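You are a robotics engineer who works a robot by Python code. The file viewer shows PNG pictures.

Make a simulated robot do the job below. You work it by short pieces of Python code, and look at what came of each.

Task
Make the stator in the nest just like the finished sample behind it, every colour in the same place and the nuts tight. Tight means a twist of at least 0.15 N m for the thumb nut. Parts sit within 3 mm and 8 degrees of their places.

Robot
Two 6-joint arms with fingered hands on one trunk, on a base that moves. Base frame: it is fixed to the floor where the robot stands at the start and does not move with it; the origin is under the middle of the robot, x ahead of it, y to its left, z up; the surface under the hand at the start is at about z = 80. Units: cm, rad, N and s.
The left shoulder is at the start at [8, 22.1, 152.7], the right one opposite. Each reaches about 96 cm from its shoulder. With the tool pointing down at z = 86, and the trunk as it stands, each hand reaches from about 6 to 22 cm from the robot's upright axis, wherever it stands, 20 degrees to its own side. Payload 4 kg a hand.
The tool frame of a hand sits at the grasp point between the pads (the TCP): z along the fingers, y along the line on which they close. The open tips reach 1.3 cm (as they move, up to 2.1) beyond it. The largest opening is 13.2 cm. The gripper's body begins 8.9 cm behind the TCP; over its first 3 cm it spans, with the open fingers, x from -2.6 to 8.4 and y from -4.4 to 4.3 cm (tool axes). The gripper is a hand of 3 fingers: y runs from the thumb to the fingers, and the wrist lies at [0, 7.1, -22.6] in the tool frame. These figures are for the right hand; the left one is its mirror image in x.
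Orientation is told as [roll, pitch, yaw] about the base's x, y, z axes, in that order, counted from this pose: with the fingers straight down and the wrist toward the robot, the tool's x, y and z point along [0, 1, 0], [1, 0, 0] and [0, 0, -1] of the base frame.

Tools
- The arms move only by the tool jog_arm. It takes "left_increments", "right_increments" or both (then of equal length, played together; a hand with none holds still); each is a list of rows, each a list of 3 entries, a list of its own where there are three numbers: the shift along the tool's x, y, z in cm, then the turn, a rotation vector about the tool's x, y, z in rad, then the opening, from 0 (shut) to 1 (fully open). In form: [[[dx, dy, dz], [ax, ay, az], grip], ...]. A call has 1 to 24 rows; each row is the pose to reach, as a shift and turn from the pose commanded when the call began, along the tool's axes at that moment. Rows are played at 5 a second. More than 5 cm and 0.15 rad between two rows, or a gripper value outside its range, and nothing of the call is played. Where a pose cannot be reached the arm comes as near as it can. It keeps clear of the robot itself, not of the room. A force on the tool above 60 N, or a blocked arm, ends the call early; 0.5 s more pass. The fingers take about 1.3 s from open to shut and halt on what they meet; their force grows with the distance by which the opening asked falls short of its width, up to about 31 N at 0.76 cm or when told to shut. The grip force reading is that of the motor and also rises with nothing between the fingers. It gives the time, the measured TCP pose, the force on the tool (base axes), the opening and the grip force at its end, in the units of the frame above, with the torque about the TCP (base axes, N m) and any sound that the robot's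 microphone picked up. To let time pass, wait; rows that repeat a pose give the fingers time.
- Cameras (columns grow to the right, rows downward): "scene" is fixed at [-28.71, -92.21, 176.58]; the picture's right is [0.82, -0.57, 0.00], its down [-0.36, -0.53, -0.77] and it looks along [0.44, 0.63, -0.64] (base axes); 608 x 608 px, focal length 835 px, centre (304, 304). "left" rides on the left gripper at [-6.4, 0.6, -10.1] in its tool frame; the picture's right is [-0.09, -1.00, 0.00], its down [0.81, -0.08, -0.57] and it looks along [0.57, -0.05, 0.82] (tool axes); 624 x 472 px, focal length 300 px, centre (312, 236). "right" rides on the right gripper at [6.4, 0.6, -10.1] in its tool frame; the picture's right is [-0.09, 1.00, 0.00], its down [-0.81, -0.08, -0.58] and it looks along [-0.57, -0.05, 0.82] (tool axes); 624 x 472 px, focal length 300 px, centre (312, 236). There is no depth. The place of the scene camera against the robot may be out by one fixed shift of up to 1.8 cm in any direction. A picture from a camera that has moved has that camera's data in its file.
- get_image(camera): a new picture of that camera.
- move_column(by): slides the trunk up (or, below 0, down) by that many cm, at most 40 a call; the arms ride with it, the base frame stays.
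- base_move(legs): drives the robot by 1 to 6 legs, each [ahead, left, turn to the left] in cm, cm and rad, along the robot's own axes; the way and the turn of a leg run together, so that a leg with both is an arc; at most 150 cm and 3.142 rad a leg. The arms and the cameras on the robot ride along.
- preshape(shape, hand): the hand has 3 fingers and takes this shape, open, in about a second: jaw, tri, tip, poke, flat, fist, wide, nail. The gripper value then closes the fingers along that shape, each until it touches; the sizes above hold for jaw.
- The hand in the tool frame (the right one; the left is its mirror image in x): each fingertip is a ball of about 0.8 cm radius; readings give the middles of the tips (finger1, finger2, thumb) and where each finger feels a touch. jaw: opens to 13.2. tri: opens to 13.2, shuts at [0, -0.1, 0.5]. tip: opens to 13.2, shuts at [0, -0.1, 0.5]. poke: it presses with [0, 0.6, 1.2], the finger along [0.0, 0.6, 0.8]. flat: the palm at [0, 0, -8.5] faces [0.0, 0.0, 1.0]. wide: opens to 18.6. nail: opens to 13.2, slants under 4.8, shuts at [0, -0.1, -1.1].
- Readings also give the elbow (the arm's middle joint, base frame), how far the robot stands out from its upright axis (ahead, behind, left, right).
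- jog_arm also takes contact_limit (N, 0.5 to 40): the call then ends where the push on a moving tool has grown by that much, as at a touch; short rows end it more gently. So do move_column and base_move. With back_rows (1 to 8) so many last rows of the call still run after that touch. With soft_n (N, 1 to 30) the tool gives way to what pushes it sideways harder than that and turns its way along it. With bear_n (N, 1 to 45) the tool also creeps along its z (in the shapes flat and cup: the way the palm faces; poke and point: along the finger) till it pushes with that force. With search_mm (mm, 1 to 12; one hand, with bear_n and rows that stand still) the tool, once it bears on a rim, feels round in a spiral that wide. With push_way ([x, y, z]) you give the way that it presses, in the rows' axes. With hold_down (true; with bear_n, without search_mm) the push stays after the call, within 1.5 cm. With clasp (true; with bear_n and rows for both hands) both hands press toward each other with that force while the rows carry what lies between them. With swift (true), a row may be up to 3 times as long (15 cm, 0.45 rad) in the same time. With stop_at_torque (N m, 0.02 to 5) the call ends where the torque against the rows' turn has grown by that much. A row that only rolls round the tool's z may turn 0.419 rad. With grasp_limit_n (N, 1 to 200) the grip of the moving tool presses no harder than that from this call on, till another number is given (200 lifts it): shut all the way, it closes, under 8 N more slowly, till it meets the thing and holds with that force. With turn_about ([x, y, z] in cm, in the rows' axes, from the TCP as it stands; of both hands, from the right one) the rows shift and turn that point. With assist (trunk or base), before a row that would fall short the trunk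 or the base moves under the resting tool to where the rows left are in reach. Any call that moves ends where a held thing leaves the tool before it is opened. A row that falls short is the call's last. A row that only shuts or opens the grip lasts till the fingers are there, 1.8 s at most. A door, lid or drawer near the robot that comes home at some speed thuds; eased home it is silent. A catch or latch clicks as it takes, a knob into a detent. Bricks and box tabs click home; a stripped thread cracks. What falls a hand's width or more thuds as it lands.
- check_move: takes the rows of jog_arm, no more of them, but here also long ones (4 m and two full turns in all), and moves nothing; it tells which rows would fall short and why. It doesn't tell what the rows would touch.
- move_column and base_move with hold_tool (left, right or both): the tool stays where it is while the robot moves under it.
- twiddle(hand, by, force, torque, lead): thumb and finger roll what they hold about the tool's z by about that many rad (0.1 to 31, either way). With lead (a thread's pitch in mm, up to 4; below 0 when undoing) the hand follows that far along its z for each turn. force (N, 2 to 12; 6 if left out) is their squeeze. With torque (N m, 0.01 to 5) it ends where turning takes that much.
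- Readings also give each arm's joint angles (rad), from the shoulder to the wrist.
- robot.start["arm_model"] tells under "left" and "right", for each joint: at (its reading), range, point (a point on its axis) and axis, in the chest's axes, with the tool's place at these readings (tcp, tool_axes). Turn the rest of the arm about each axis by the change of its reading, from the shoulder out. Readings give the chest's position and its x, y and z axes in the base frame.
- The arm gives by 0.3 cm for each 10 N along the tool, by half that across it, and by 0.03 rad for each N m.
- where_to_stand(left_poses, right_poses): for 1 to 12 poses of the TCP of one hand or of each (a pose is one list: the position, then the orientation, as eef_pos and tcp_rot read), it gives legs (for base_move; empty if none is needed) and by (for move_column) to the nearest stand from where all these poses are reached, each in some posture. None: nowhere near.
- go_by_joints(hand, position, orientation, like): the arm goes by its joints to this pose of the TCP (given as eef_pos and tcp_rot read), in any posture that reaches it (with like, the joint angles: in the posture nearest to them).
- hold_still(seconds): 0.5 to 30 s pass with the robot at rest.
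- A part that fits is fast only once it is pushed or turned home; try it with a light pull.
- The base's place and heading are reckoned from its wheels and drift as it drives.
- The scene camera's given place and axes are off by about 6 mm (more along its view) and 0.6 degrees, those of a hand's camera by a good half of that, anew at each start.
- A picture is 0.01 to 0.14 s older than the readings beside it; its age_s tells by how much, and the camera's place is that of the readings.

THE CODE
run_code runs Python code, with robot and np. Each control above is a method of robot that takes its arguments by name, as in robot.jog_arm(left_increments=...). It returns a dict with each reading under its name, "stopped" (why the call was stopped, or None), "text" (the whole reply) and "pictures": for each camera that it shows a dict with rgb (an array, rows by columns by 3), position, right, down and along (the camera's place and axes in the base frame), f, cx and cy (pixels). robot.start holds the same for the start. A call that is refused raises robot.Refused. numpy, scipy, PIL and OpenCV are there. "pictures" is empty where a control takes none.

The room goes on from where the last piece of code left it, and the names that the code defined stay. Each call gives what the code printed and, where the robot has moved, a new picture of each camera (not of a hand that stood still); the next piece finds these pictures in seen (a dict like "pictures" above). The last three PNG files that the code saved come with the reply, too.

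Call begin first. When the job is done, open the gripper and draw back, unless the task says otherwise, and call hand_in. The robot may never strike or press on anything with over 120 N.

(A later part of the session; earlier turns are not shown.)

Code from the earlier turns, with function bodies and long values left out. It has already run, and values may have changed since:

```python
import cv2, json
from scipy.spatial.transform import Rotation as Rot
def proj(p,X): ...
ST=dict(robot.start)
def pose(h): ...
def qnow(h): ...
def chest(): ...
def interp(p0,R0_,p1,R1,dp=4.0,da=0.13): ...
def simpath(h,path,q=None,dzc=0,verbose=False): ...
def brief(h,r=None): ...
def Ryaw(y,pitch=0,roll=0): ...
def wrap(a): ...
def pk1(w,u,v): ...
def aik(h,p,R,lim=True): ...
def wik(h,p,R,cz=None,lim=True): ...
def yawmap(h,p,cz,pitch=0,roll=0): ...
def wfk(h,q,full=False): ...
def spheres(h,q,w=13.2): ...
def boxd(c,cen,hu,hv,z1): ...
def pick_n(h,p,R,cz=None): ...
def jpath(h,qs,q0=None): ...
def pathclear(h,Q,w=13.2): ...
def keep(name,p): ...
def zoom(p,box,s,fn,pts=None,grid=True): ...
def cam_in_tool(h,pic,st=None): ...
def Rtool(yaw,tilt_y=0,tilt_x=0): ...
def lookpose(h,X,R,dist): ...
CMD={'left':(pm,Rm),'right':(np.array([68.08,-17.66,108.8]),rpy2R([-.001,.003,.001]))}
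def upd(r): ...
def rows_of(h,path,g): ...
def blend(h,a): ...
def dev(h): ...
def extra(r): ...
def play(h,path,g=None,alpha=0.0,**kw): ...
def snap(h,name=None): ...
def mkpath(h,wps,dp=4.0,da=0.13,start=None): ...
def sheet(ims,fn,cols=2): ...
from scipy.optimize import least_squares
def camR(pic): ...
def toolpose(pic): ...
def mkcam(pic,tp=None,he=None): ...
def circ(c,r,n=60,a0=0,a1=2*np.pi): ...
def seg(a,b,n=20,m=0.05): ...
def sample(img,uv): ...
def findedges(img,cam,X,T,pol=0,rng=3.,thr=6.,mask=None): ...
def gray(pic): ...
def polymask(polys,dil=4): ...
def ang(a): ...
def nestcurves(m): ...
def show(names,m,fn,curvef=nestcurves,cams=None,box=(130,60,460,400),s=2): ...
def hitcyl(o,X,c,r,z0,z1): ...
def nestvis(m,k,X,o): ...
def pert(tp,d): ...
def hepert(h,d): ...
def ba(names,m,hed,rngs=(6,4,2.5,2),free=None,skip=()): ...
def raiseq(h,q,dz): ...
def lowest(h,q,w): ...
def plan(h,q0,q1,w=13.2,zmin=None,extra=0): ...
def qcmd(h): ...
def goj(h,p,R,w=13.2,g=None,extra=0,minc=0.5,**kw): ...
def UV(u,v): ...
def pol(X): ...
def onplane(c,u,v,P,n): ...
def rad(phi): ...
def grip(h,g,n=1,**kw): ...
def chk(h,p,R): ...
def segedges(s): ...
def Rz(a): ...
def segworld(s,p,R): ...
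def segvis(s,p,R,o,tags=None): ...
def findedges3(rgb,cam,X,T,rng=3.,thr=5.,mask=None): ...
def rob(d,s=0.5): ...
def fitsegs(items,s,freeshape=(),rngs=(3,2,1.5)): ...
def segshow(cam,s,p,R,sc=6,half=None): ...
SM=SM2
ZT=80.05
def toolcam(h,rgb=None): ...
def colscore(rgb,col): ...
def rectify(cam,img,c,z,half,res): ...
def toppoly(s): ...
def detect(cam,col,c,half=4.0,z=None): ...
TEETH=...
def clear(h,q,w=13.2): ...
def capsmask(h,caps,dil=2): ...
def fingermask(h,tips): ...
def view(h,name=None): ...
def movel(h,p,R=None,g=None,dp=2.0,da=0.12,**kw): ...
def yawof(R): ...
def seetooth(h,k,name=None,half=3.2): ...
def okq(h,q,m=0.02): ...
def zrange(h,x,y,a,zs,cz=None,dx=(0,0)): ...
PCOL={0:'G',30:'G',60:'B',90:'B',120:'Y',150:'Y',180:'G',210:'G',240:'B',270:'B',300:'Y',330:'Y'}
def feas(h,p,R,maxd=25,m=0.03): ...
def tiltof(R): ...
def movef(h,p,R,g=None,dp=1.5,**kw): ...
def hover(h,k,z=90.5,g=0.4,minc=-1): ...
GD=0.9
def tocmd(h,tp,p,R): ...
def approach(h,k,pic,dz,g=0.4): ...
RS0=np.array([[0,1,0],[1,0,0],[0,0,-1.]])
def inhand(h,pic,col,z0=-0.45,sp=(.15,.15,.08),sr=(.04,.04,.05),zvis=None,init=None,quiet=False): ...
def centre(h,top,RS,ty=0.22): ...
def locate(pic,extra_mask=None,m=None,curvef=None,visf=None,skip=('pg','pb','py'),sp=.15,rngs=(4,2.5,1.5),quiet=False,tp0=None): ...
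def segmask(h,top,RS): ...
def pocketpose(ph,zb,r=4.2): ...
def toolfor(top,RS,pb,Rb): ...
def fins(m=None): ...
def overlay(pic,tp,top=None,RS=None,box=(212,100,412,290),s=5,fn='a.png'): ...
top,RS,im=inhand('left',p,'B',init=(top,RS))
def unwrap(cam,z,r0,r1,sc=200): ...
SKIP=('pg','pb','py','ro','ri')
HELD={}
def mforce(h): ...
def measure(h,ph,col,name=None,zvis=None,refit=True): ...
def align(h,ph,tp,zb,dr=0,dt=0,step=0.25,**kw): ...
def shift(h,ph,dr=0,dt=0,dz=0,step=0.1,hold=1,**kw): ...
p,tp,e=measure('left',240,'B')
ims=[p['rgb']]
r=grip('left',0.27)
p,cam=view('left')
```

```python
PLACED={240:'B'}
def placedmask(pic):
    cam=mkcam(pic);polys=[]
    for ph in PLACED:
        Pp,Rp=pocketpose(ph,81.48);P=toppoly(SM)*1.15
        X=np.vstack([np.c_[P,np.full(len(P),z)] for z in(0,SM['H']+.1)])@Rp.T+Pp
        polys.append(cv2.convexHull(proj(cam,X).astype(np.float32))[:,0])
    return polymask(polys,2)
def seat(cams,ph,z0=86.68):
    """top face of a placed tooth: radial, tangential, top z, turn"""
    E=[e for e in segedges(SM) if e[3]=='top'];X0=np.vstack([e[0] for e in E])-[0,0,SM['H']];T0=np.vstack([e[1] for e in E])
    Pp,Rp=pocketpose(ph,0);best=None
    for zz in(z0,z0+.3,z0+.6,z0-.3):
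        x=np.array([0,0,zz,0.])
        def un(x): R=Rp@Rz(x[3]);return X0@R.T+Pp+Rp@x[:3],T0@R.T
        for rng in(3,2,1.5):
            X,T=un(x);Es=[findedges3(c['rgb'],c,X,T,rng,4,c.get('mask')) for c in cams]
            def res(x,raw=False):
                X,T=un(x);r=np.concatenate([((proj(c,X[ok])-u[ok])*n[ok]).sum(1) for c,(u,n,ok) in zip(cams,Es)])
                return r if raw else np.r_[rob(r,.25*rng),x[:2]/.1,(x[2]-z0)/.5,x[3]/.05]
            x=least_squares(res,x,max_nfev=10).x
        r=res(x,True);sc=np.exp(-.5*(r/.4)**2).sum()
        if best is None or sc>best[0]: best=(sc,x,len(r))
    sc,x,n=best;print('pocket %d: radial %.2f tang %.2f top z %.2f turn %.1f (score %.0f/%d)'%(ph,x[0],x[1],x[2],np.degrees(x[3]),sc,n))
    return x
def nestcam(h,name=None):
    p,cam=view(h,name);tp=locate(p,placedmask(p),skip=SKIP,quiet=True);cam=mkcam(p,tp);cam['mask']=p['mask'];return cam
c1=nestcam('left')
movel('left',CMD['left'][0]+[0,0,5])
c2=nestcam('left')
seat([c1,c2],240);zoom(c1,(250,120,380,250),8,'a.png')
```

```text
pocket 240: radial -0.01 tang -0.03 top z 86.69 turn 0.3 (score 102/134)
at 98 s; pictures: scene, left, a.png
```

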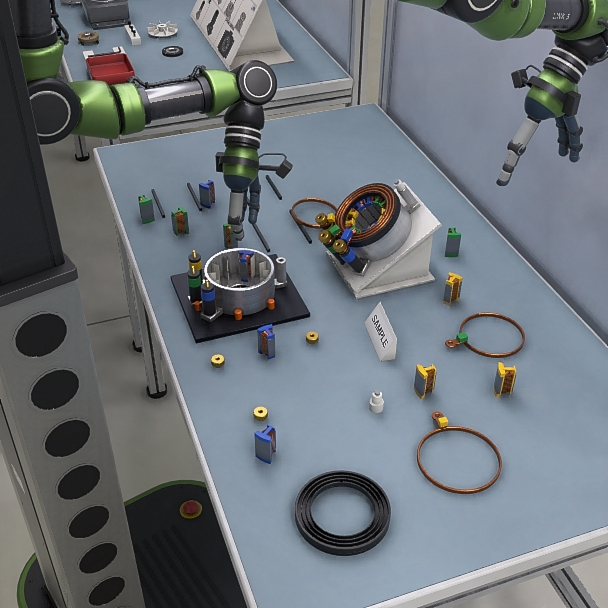

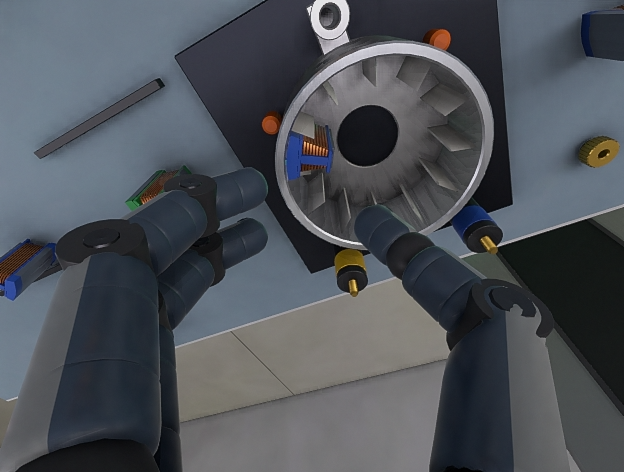

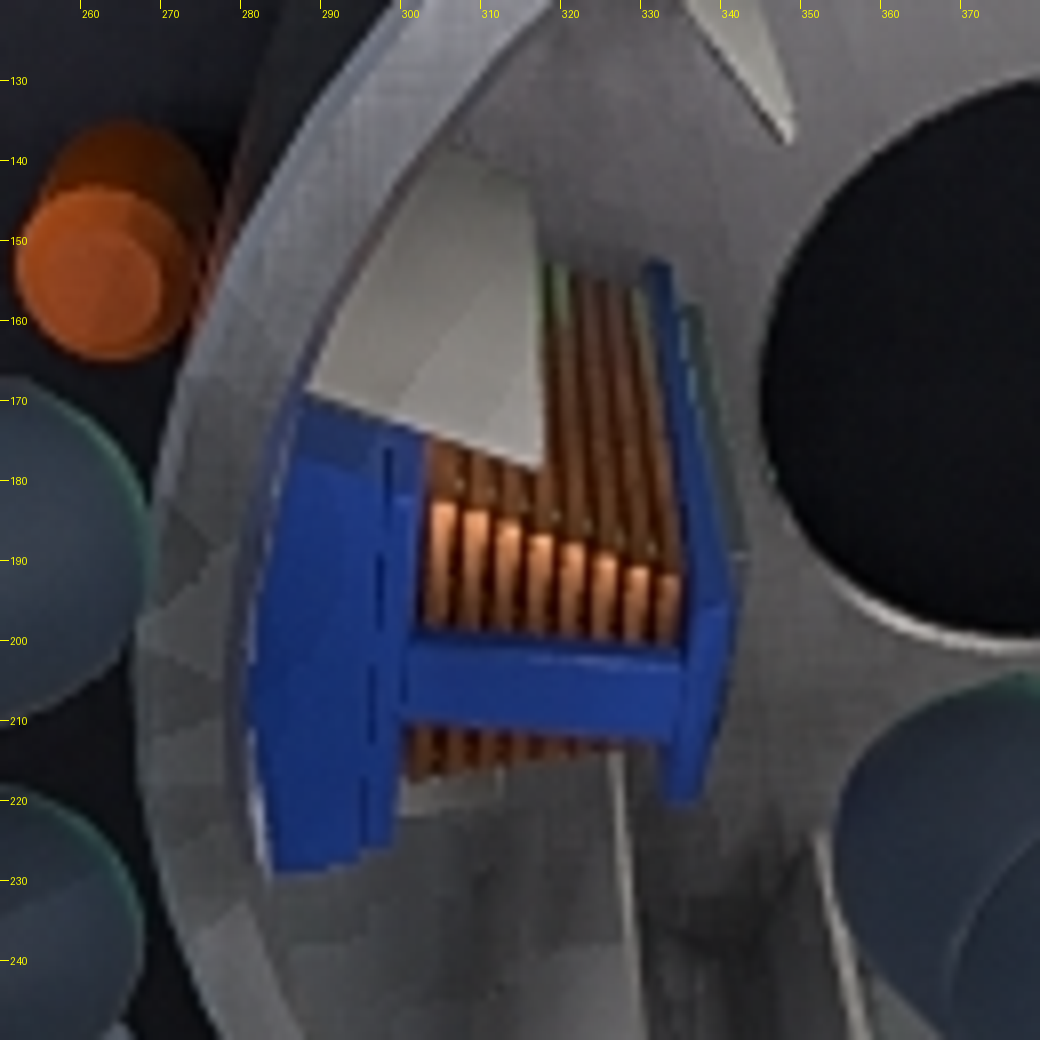

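```python
LOAD={'left':[],'right':[]}
_sph0=spheres
def spheres(h,q,w=13.2):
    S=_sph0(h,q,w)
    if LOAD[h]:
        p,R=wfk(h,q);S+=[(p+R@np.array(c),r) for c,r in LOAD[h]]
    return S
TY={'left':0.13,'right':0.13}
def approach(h,k,pic,dz,g=0.4,gd=None):
    col,x,y,a=TEETH[k];R=Rtool(a);gd=gd or GD
    P=np.array([x,y,ZT+SM['H']-gd+0.47+dz])-TY[h]*R[:,1]
    pc,Rc=tocmd(h,toolpose(pic),P,R)
    r=movef(h,pc,Rc,g,dp=1.0,contact_limit=5);assert not r['stopped'],'touched'
    return seetooth(h,k,k+'_near',2.6)
def pick(h,k,gd=0.9,g=0.38,hov=True):
    col=TEETH[k][0]
    p,cam,im=hover(h,k,g=g) if hov else seetooth(h,k)
    p,cam,im=approach(h,k,p,1.8,g,gd)
    p,cam,im=approach(h,k,p,0,g,gd)
    z0=-(gd-.47)-.05
    top,RS,im0=inhand(h,p,col,z0)
    for it in range(3):
        if abs(top[0])>0.1 or abs(top[1]-TY[h])>0.08 or it>0:
            centre(h,top,RS,TY[h]);p,cam=view(h);top,RS,im0=inhand(h,p,col,z0)
        grip(h,0.0,grasp_limit_n=12);print('w',ST[h+'_grip_width'],'gf',ST[h+'_grip_force'],ST.get(h+'_touch'))
        p,cam=view(h,k+'_grip');top,RS,im1=inhand(h,p,col,z0)
        rv=np.degrees(Rot.from_matrix(RS@RS0.T).as_rotvec())
        if np.abs(rv).max()<2.6 and 2.0<ST[h+'_grip_width']<2.9: break
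        print('regrip');grip(h,0.3);p,cam=view(h);top,RS,im0=inhand(h,p,col,z0)
    else: raise Exception('bad grip')
    pc,Rc=CMD[h]
    movef(h,pc+[0,0,1.2],Rc,dp=0.6)
    p,cam=view(h);top,RS,im2=inhand(h,p,col,init=(top,RS));HELD[h]=(top,RS);HIST[h]=[(top,RS)]
    LOAD[h]=[((0,0,3.4),1.7)]
    sheet([im0,im2],'a.png')
    movef(h,np.r_[pc[:2],95.5],Rc,dp=2.5)
HIST={}
def avgpose(L): return np.mean([l[0] for l in L],0),Rot.from_matrix(np.array([l[1] for l in L])).mean().as_matrix()
OFF={}
def measure(h,ph,col,name=None,refit=True):
    p,cam=view(h,name)
    if refit:
        top,RS,im=inhand(h,p,col,init=HELD[h],sp=(.08,.08,.04),sr=(.02,.02,.03),quiet=True);HIST[h].append((top,RS));HELD[h]=avgpose(HIST[h][-4:])
    top,RS=HELD[h]
    tp=locate(p,np.maximum(segmask(h,top,RS),placedmask(p)),skip=SKIP,quiet=True)
    OFF[h].append(tp[0]-CMD[h][0]);raw=tp[0]
    tp=(0.5*tp[0]+0.5*(CMD[h][0]+np.mean(OFF[h][-3:],0)),tp[1])
    bot=tp[0]+tp[1]@(top-RS[:,2]*SM['H']);Pp,Rp=pocketpose(ph,0)
    e=Rp.T@(bot-Pp);er=np.degrees(Rot.from_matrix(Rp.T@tp[1]@RS).as_rotvec())
    print('foot: rad %.3f tan %.3f z %.2f'%tuple(e),'rot',er,'| seen-cmd',OFF[h][-1],'| foot in hand',(HIST[h][-1][0]-HIST[h][-1][1][:,2]*SM['H']))
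    return p,tp,e
def over(h,ph,col):
    assert PCOL[ph]==col
    P,R=toolfor(*HELD[h],*pocketpose(ph,90.6));goj(h,P,feas(h,P,R),w=2.5,minc=0.3)
    P,R=toolfor(*HELD[h],*pocketpose(ph,87.5));movef(h,P,R,dp=0.8,contact_limit=4)
    OFF[h]=[]
    p,tp,e=measure(h,ph,col)
    r=align(h,ph,tp,87.15,dr=-0.03,contact_limit=3);assert not r['stopped']
    p,tp,e=measure(h,ph,col)
    r=align(h,ph,tp,86.35,dr=-0.01,step=0.1,contact_limit=3)
    p,tp,e=measure(h,ph,col)
    overlay(p,tp,*HELD[h],box=(250,110,374,210),s=8,fn='b.png')
    return p,tp,e
pick('left','b3')
```

```text
tilt 0.0 dev [ 0.248 -0.224  0.176  0.192  0.072  0.18 ]
b3 at [25.098 -4.291] 84.0 score 0.92 (111, np.float64(0.1974092973130398)) zt 80.03 in tool [0.327 0.181 5.402] dyaw -0.21
b3 at [25.233 -4.293] 84.0 score 0.84 (112, np.float64(0.21160694887299725)) zt 80.02 in tool [-0.216 -0.002  1.297] dyaw -0.2
b3 at [25.242 -4.33 ] 84.0 score 0.8 (110, np.float64(0.2993506987861077)) zt 80.03 in tool [-0.017  0.073 -0.548] dyaw 0.29
in hand: top [-0.014  0.071 -0.525] bottom [-0.006  0.101  4.676] rot [-0.335  0.083 -0.112] score 77/113 med 0.30
w 2.19 gf 12.1 [[-1.09, 1.4, 0.44], [1.14, 1.4, 0.44], [-0.01, -1.32, 0.4]]
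in hand: top [-0.024  0.149 -0.631] bottom [-0.011  0.072  4.57 ] rot [ 0.847  0.144 -0.749] score 73/113 med 0.27
in hand: top [-0.033  0.161 -0.637] bottom [-0.007  0.045  4.563] rot [ 1.277  0.298 -0.686] score 69/113 med 0.30
at 108 s; pictures: scene, left, a.png
```

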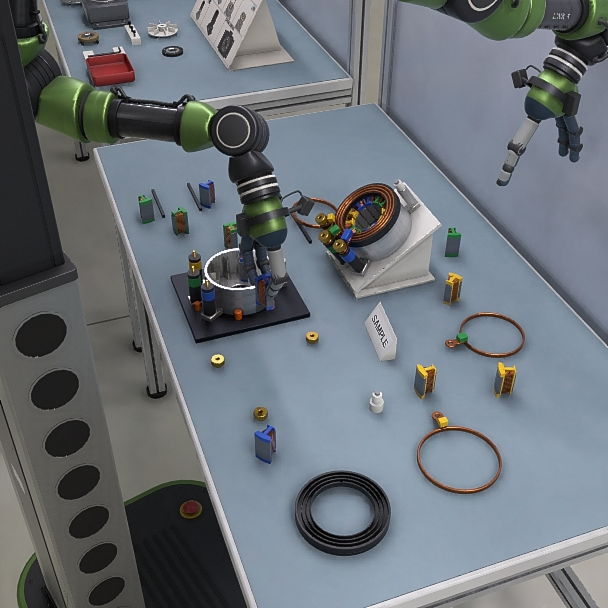

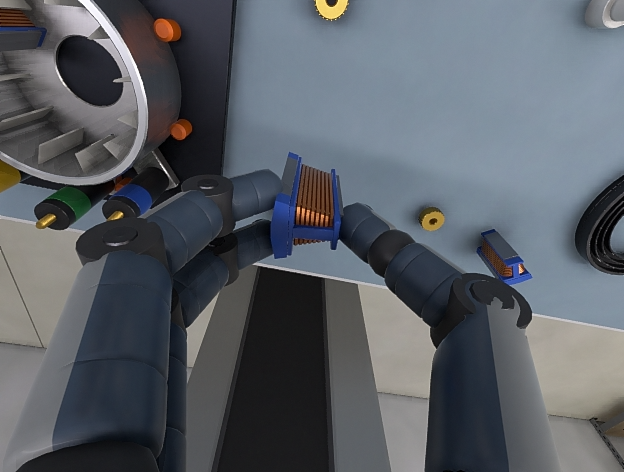

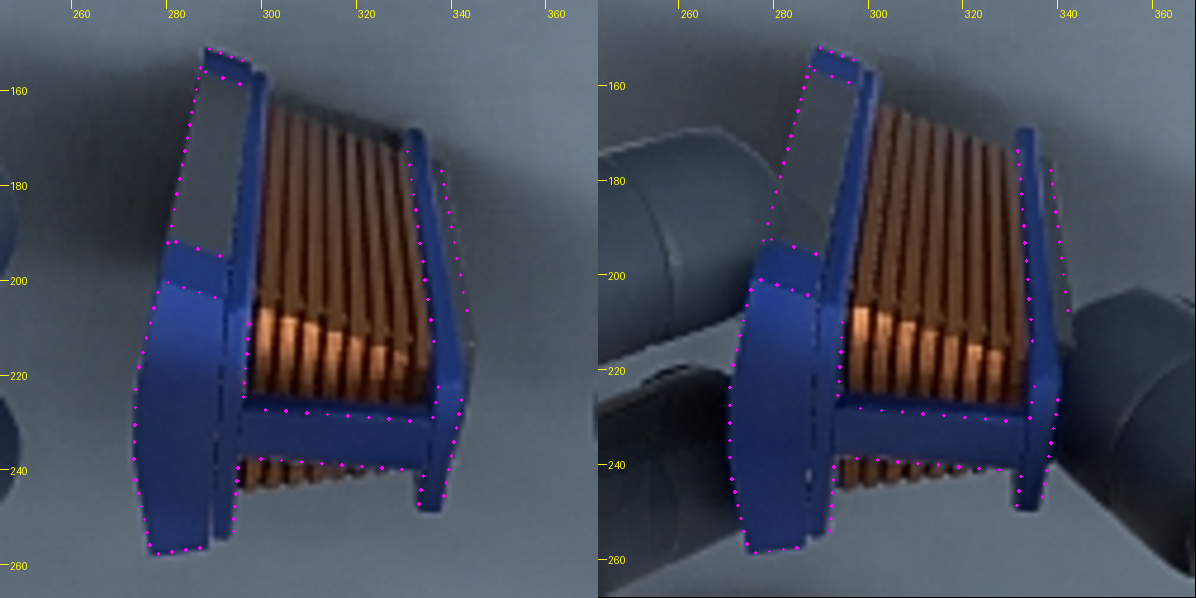

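```python
p,tp,e=over('left',270,'B')
```

```text
foot: rad 0.146 tan 0.047 z 87.59 rot [ 0.082 -0.058  0.152] | seen-cmd [-0.013  0.16   0.093] | foot in hand [-0.048  0.043  4.572]
foot: rad -0.013 tan 0.003 z 87.14 rot [-0.112 -0.67  -0.014] | seen-cmd [-0.043  0.113  0.09 ] | foot in hand [-0.074  0.209  4.601]
foot: rad -0.100 tan -0.078 z 86.34 rot [-0.309  0.118  0.143] | seen-cmd [ 0.007 -0.012  0.083] | foot in hand [-0.048  0.062  4.588]
at 115 s; pictures: scene, left, b.png
```

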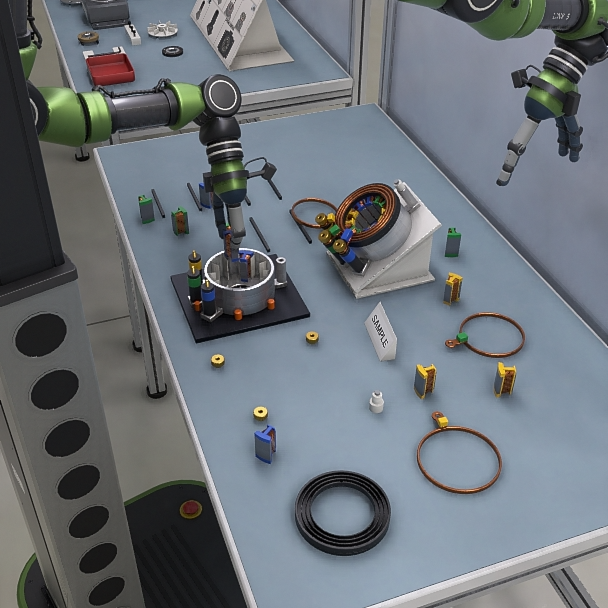

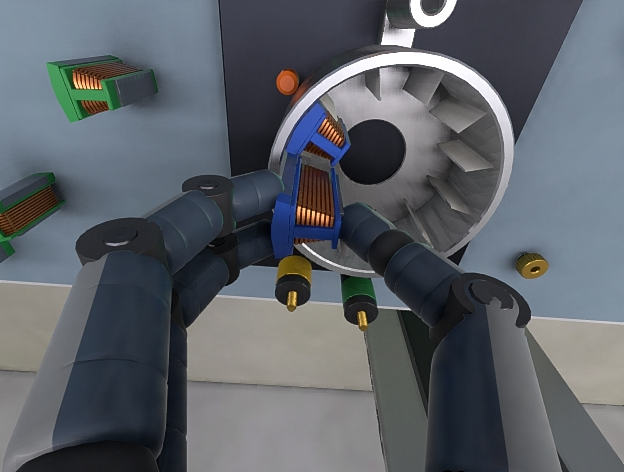

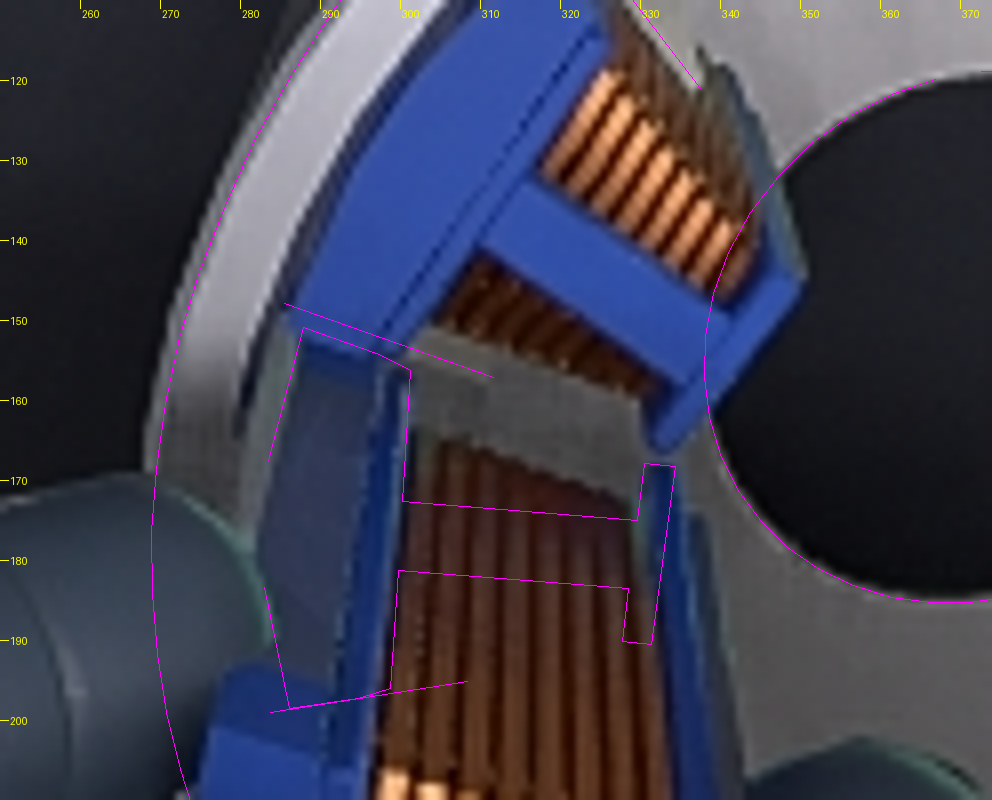

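```python
def insert(h,ph,col,e,zrel=88.2,gopen=0.27):
    for it in range(3):
        if abs(e[0]+0.01)<0.06 and abs(e[1])<0.045: break
        shift(h,ph,-0.01-e[0],-e[1],hold=2);OFF[h]=OFF[h][-1:];p,tp,e=measure(h,ph,col,refit=False)
    dz=85.55-e[2]
    r=shift(h,ph,dz=dz,step=0.07,hold=3,contact_limit=3)
    if r['stopped'] or mforce(h)[2]>0.5:
        p,tp,e=measure(h,ph,col,refit=False);overlay(p,tp,*HELD[h],box=(250,110,374,210),s=8,fn='b.png');print('BLOCKED');return False
    return finish(h,ph,col,zrel,gopen)
def finish(h,ph,col,zrel=88.2,gopen=0.27):
    off=np.mean(OFF[h],0)[2]
    r=shift(h,ph,dz=zrel-off-CMD[h][0][2],step=0.15,hold=3,contact_limit=4)
    if r['stopped'] and ST[h+'_eef_pos'][2]>zrel+0.8:
        print('BLOCKED deep');return False
    r=grip(h,gopen);LOAD[h]=[];PLACED[ph]=col
    print('released: w',ST[h+'_grip_width'],'F',ST[h+'_wrist_force'])
    movel(h,CMD[h][0]+[0,0,1.0]);c1=nestcam(h)
    movef(h,np.r_[CMD[h][0][:2],93.5],CMD[h][1]);c2=nestcam(h)
    x=seat([c1,c2],ph);zoom(c1,(230,90,400,260),5,'b.png')
    return True
insert('left',270,'B',e)
```

```text
z 90.94 F(rad,tan,z) 0.2 -0.3 -1.6 None
foot: rad -0.052 tan -0.028 z 86.34 rot [-0.311  0.072  0.118] | seen-cmd [ 0.012 -0.014  0.086] | foot in hand [-0.048  0.062  4.588]
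  z 90.11 F(rad,tan,z) 0.2 -0.2 -1.0 None
  z 88.20 F(rad,tan,z) -0.1 -0.3 -1.9 None
released: w 3.4 F [-0.8, -0.1, -0.3]
pocket 270: radial -0.04 tang -0.00 top z 86.63 turn 0.8 (score 107/134)
at 125 s; pictures: scene, left, b.png
```

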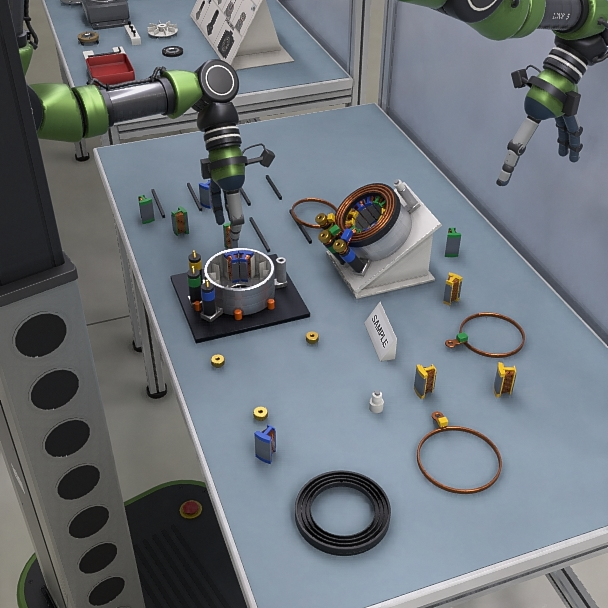

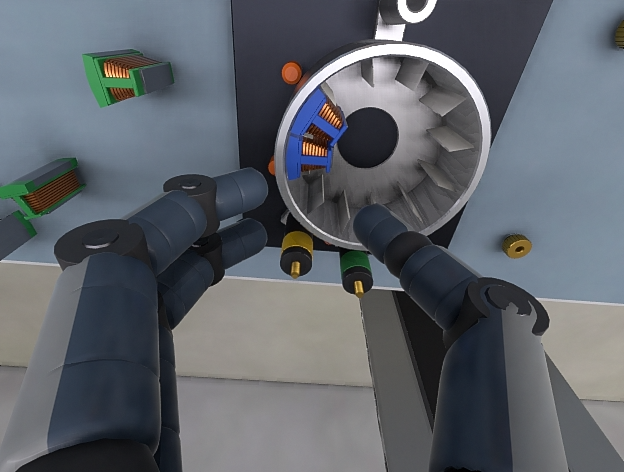

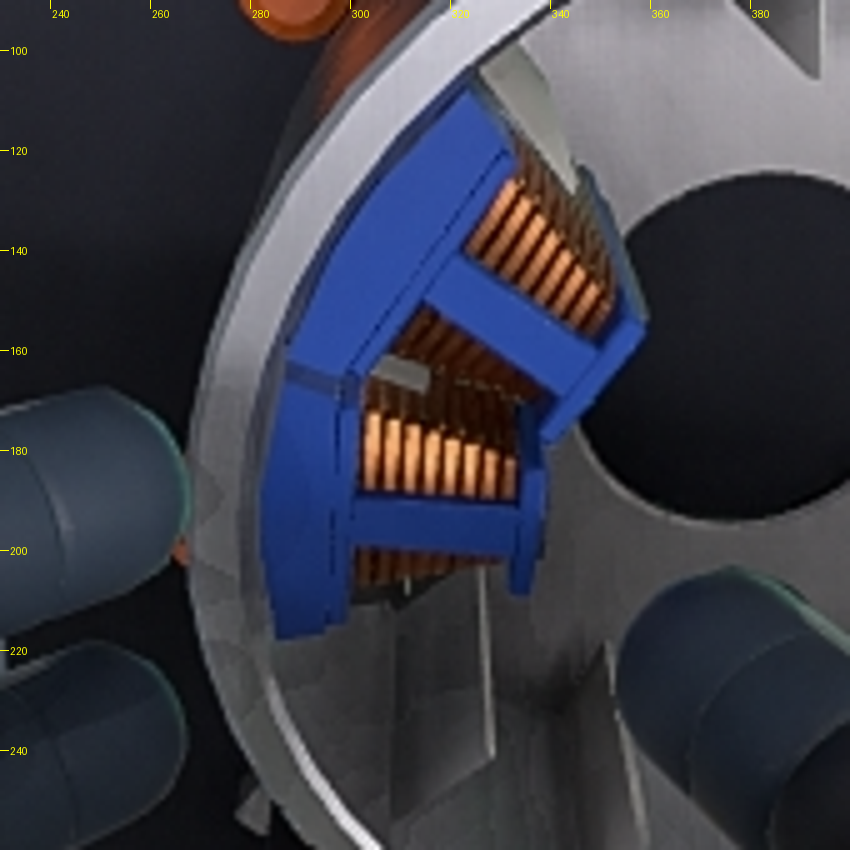

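```python
pick('left','g3',gd=0.8)
p,tp,e=over('left',0,'G')
```

```text
tilt 0.0 dev [-0.16  -0.08   0.184  0.064  0.08  -0.119]
g3 at [35.988 25.158] 78.9 score 0.94 (111, np.float64(0.14451874236756448)) zt 80.03 in tool [-0.159 -0.046  5.415] dyaw 0.72
g3 at [35.991 25.133] 79.1 score 0.89 (108, np.float64(0.25220381259937297)) zt 80.01 in tool [0.071 0.006 1.421] dyaw 0.06
g3 at [35.936 25.129] 79.1 score 0.89 (108, np.float64(0.2853296987723151)) zt 80.03 in tool [ 0.078  0.126 -0.333] dyaw 0.12
in hand: top [ 0.076  0.126 -0.319] bottom [0.116 0.137 4.882] rot [-0.12   0.438  0.247] score 74/113 med 0.28
w 2.13 gf 11.6 [[-1.15, 1.39, 0.52], [1.13, 1.33, 0.59], [-0.06, -1.19, 0.35]]
in hand: top [ 0.014  0.205 -0.421] bottom [0.103 0.109 4.779] rot [ 1.058  0.973 -0.038] score 72/113 med 0.28
in hand: top [ 0.109  0.214 -0.336] bottom [0.066 0.091 4.864] rot [ 1.359 -0.47  -0.292] score 67/113 med 0.28
foot: rad -0.017 tan -0.003 z 87.58 rot [ 1.453 -0.136  0.511] | seen-cmd [0.022 0.104 0.101] | foot in hand [0.272 0.014 4.913]
foot: rad -0.023 tan 0.056 z 87.09 rot [0.589 0.384 0.276] | seen-cmd [-0.047  0.106  0.038] | foot in hand [0.287 0.008 4.921]
foot: rad -0.090 tan -0.004 z 86.37 rot [ 0.193  0.002 -0.153] | seen-cmd [0.076 0.102 0.084] | foot in hand [0.286 0.019 4.921]
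at 149 s; pictures: scene, left, a.png, b.png
```

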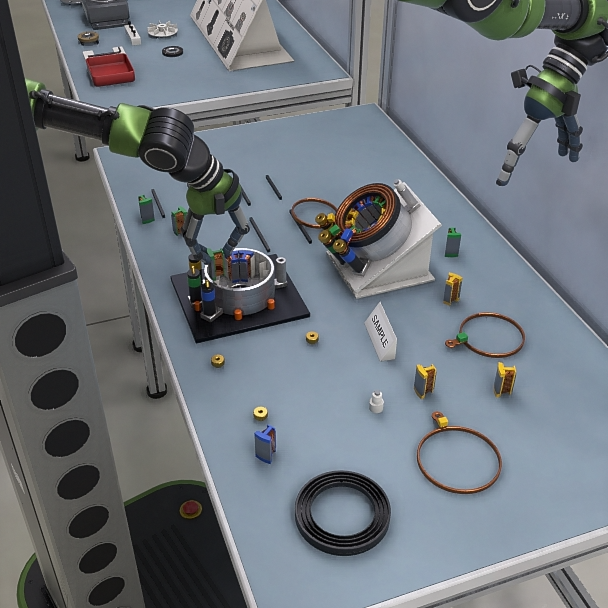

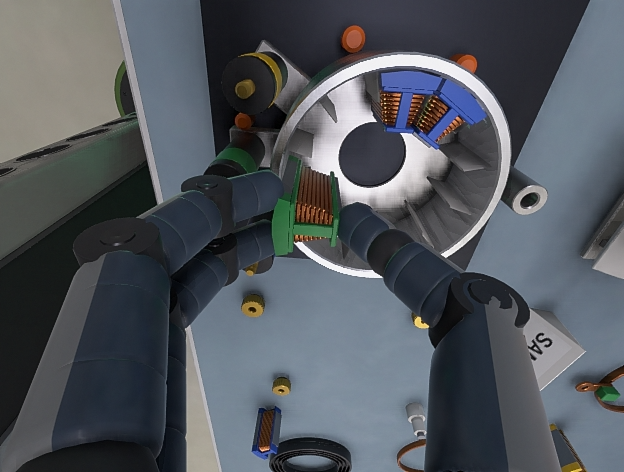

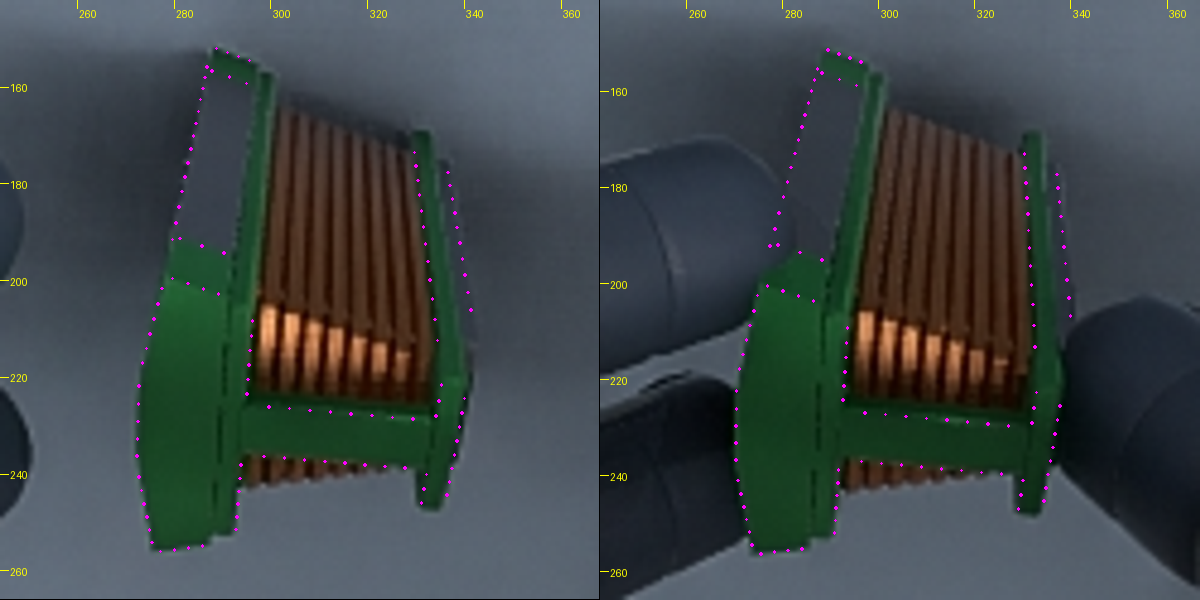

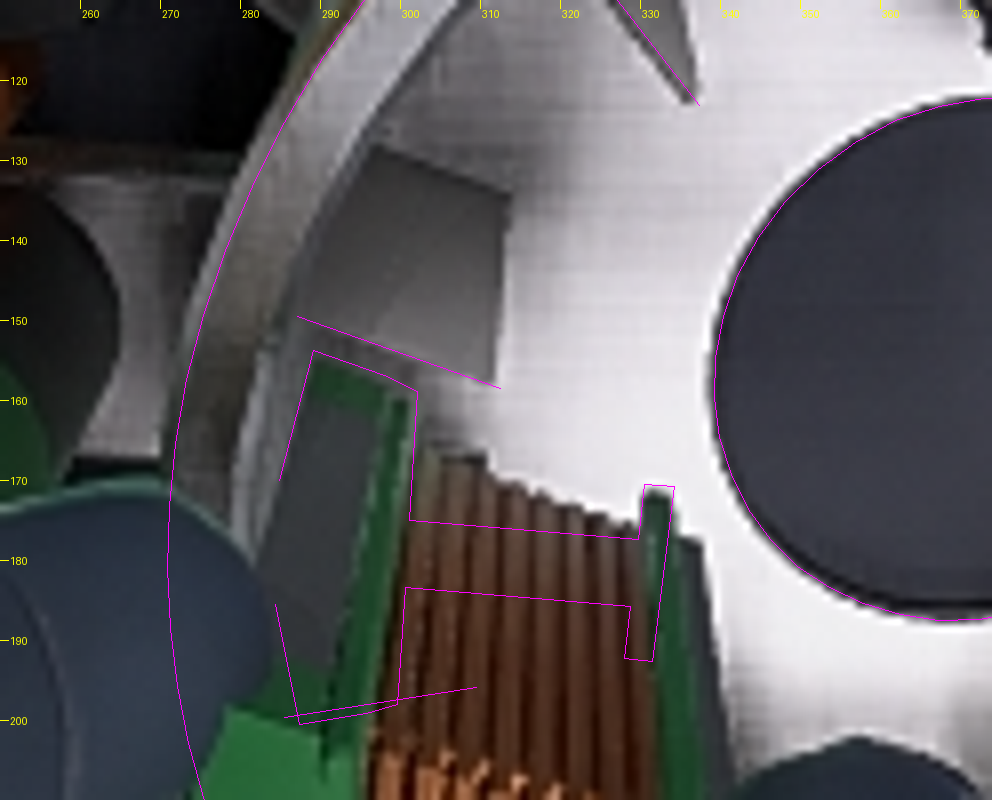

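```python
HIST['left']=HIST['left'][1:];HELD['left']=avgpose(HIST['left'])
p,tp,e=measure('left',0,'G')
def over(h,ph,col,go=True):
    assert PCOL[ph]==col
    if go:
        P,R=toolfor(*HELD[h],*pocketpose(ph,90.6));goj(h,P,feas(h,P,R),w=2.5,minc=0.3)
    p,cam=view(h);top,RS,im=inhand(h,p,col,HELD[h][0][2]);HELD[h]=(top,RS);HIST[h]=[(top,RS)]
    assert np.abs(Rot.from_matrix(RS@RS0.T).as_rotvec()).max()<0.1 and abs(top[0])<0.4,'slipped'
    P,R=toolfor(*HELD[h],*pocketpose(ph,87.5));movef(h,P,R,dp=0.8,contact_limit=4)
    OFF[h]=[]
    p,tp,e=measure(h,ph,col)
    r=align(h,ph,tp,87.1,dr=-0.02,contact_limit=3);assert not r['stopped']
    p,tp,e=measure(h,ph,col)
    r=align(h,ph,tp,86.35,dr=0,step=0.1,contact_limit=3)
    p,tp,e=measure(h,ph,col,refit=False)
    overlay(p,tp,*HELD[h],box=(250,110,374,210),s=8,fn='c.png')
    return p,tp,e
insert('left',0,'G',e,zrel=88.8,gopen=0.24)
```

```text
foot: rad -0.117 tan 0.049 z 86.35 rot [0.944 0.025 0.105] | seen-cmd [0.076 0.101 0.084] | foot in hand [0.285 0.014 4.924]
  z 91.32 F(rad,tan,z) -0.2 0.4 -1.5 None
foot: rad -0.035 tan 0.006 z 86.40 rot [ 0.961 -0.006  0.136] | seen-cmd [0.082 0.087 0.134] | foot in hand [0.285 0.014 4.924]
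  z 90.63 F(rad,tan,z) -0.3 -0.1 -1.3 None
  z 88.76 F(rad,tan,z) -1.0 0.1 -1.3 None
released: w 2.97 F [0.1, -0.1, 0.5]
pocket 0: radial -0.05 tang -0.04 top z 86.71 turn 0.2 (score 100/133)
at 160 s; pictures: scene, left, b.png
```

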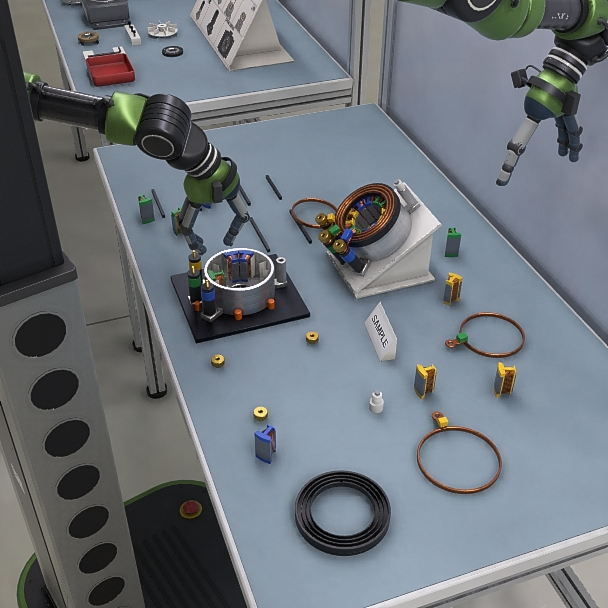

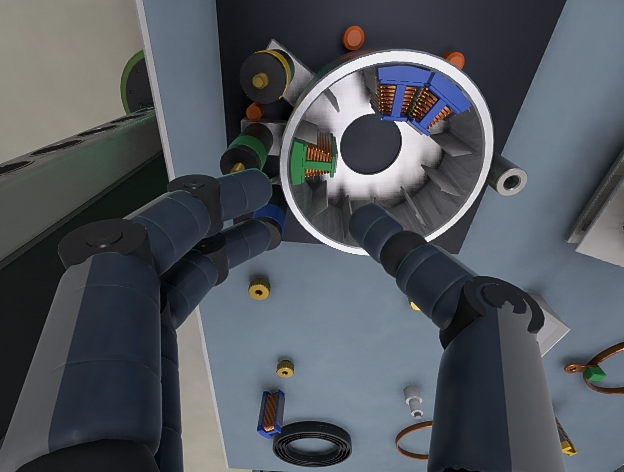

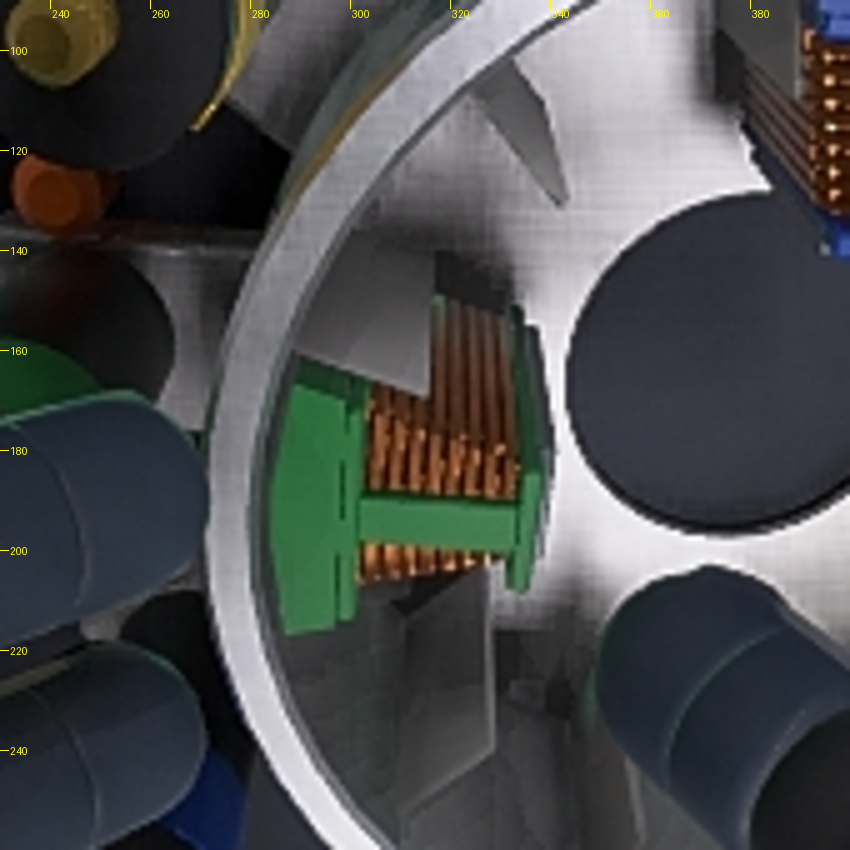

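```python
_nc0=nestcurves;_nv0=nestvis
def nestcurves(m):
    cv=_nc0(m);c=np.array([m['x'],m['y'],0]);cv['sil']=(*circ(c+[0,0,86.72],6.18,90),0);return cv
def nestvis(m,k,X,o):
    ok=_nv0(m,k,X,o)
    if k=='sil':
        c=np.array([m['x'],m['y'],0]);n=(X-c)*[1,1,0]/6.18;d=o-X;d/=np.linalg.norm(d,axis=1)[:,None];ok&=(n*d).sum(1)<0.02
    return ok
p,cam=view('left');locate(p,placedmask(p),skip=SKIP);locate(p,placedmask(p),skip=SKIP+('sil',));locate(p,placedmask(p),skip=SKIP+('hole',))
pick('left','b1')
p,tp,e=over('left',90,'B')
```

```text
locate: shift [-0.073  0.065  0.093] [-0.025  0.021 -0.027] {'hole': (17, 0.54), 'boss': (24, 0.15), 'n0': (4, 0.32), 'n1': (19, 0.14), 'n3': (11, 0.45), 'sil': (63, 0.13)}
locate: shift [-0.065  0.     0.046] [0.005 0.021 0.007] {'hole': (17, 0.16), 'boss': (24, 0.23), 'n0': (4, 0.18), 'n1': (19, 0.09), 'n3': (11, 0.05)}
locate: shift [-0.076  0.069  0.099] [-0.015  0.021 -0.029] {'boss': (24, 0.14), 'n0': (4, 0.33), 'n1': (19, 0.12), 'n3': (11, 0.55), 'sil': (62, 0.1)}
tilt 0.0 dev [ 0.064  0.072  0.04  -0.031  0.086 -0.022]
b1 at [39.836 41.68 ] -160.6 score 0.93 (113, np.float64(0.23375204265423638)) zt 80.04 in tool [-0.263 -0.003  5.291] dyaw -0.56
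b1 at [39.795 41.613] -160.5 score 0.92 (113, np.float64(0.2611747326145086)) zt 80.04 in tool [0.111 0.168 1.366] dyaw -0.0
b1 at [39.827 41.707] -160.1 score 0.92 (113, np.float64(0.3225526407244445)) zt 80.11 in tool [-0.181  0.067 -0.427] dyaw 0.41
in hand: top [-0.234  0.073 -0.568] bottom [-0.194  0.068  4.633] rot [ 0.059  0.441 -0.593] score 84/113 med 0.20
in hand: top [-0.067  0.05  -0.525] bottom [-0.017  0.064  4.676] rot [-0.156  0.551 -0.275] score 82/113 med 0.24
w 2.3 gf 12.0 [[-1.07, 1.25, 0.52], [1.09, 1.3, 0.49], [0.08, -1.32, 0.44]]
in hand: top [ 0.002  0.069 -0.49 ] bottom [ 0.057 -0.005  4.711] rot [0.82  0.596 0.968] score 79/113 med 0.20
in hand: top [ 0.002  0.092 -0.493] bottom [ 0.007 -0.079  4.706] rot [1.885 0.044 0.757] score 82/113 med 0.24
in hand: top [ 0.084  0.069 -0.331] bottom [0.237 0.121 4.867] rot [-0.563  1.69   1.274] score 74/113 med 0.26
foot: rad 0.073 tan 0.004 z 87.49 rot [0.079 0.215 0.189] | seen-cmd [-0.031 -0.087  0.006] | foot in hand [0.255 0.12  4.899]
foot: rad -0.075 tan -0.021 z 87.20 rot [0.148 0.303 0.162] | seen-cmd [-0.063 -0.039  0.136] | foot in hand [0.257 0.116 4.886]
foot: rad -0.009 tan 0.026 z 86.33 rot [-0.102 -0.257 -0.361] | seen-cmd [ 0.004 -0.013  0.091] | foot in hand [0.257 0.116 4.886]
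at 197 s; pictures: scene, left, a.png, c.png
```

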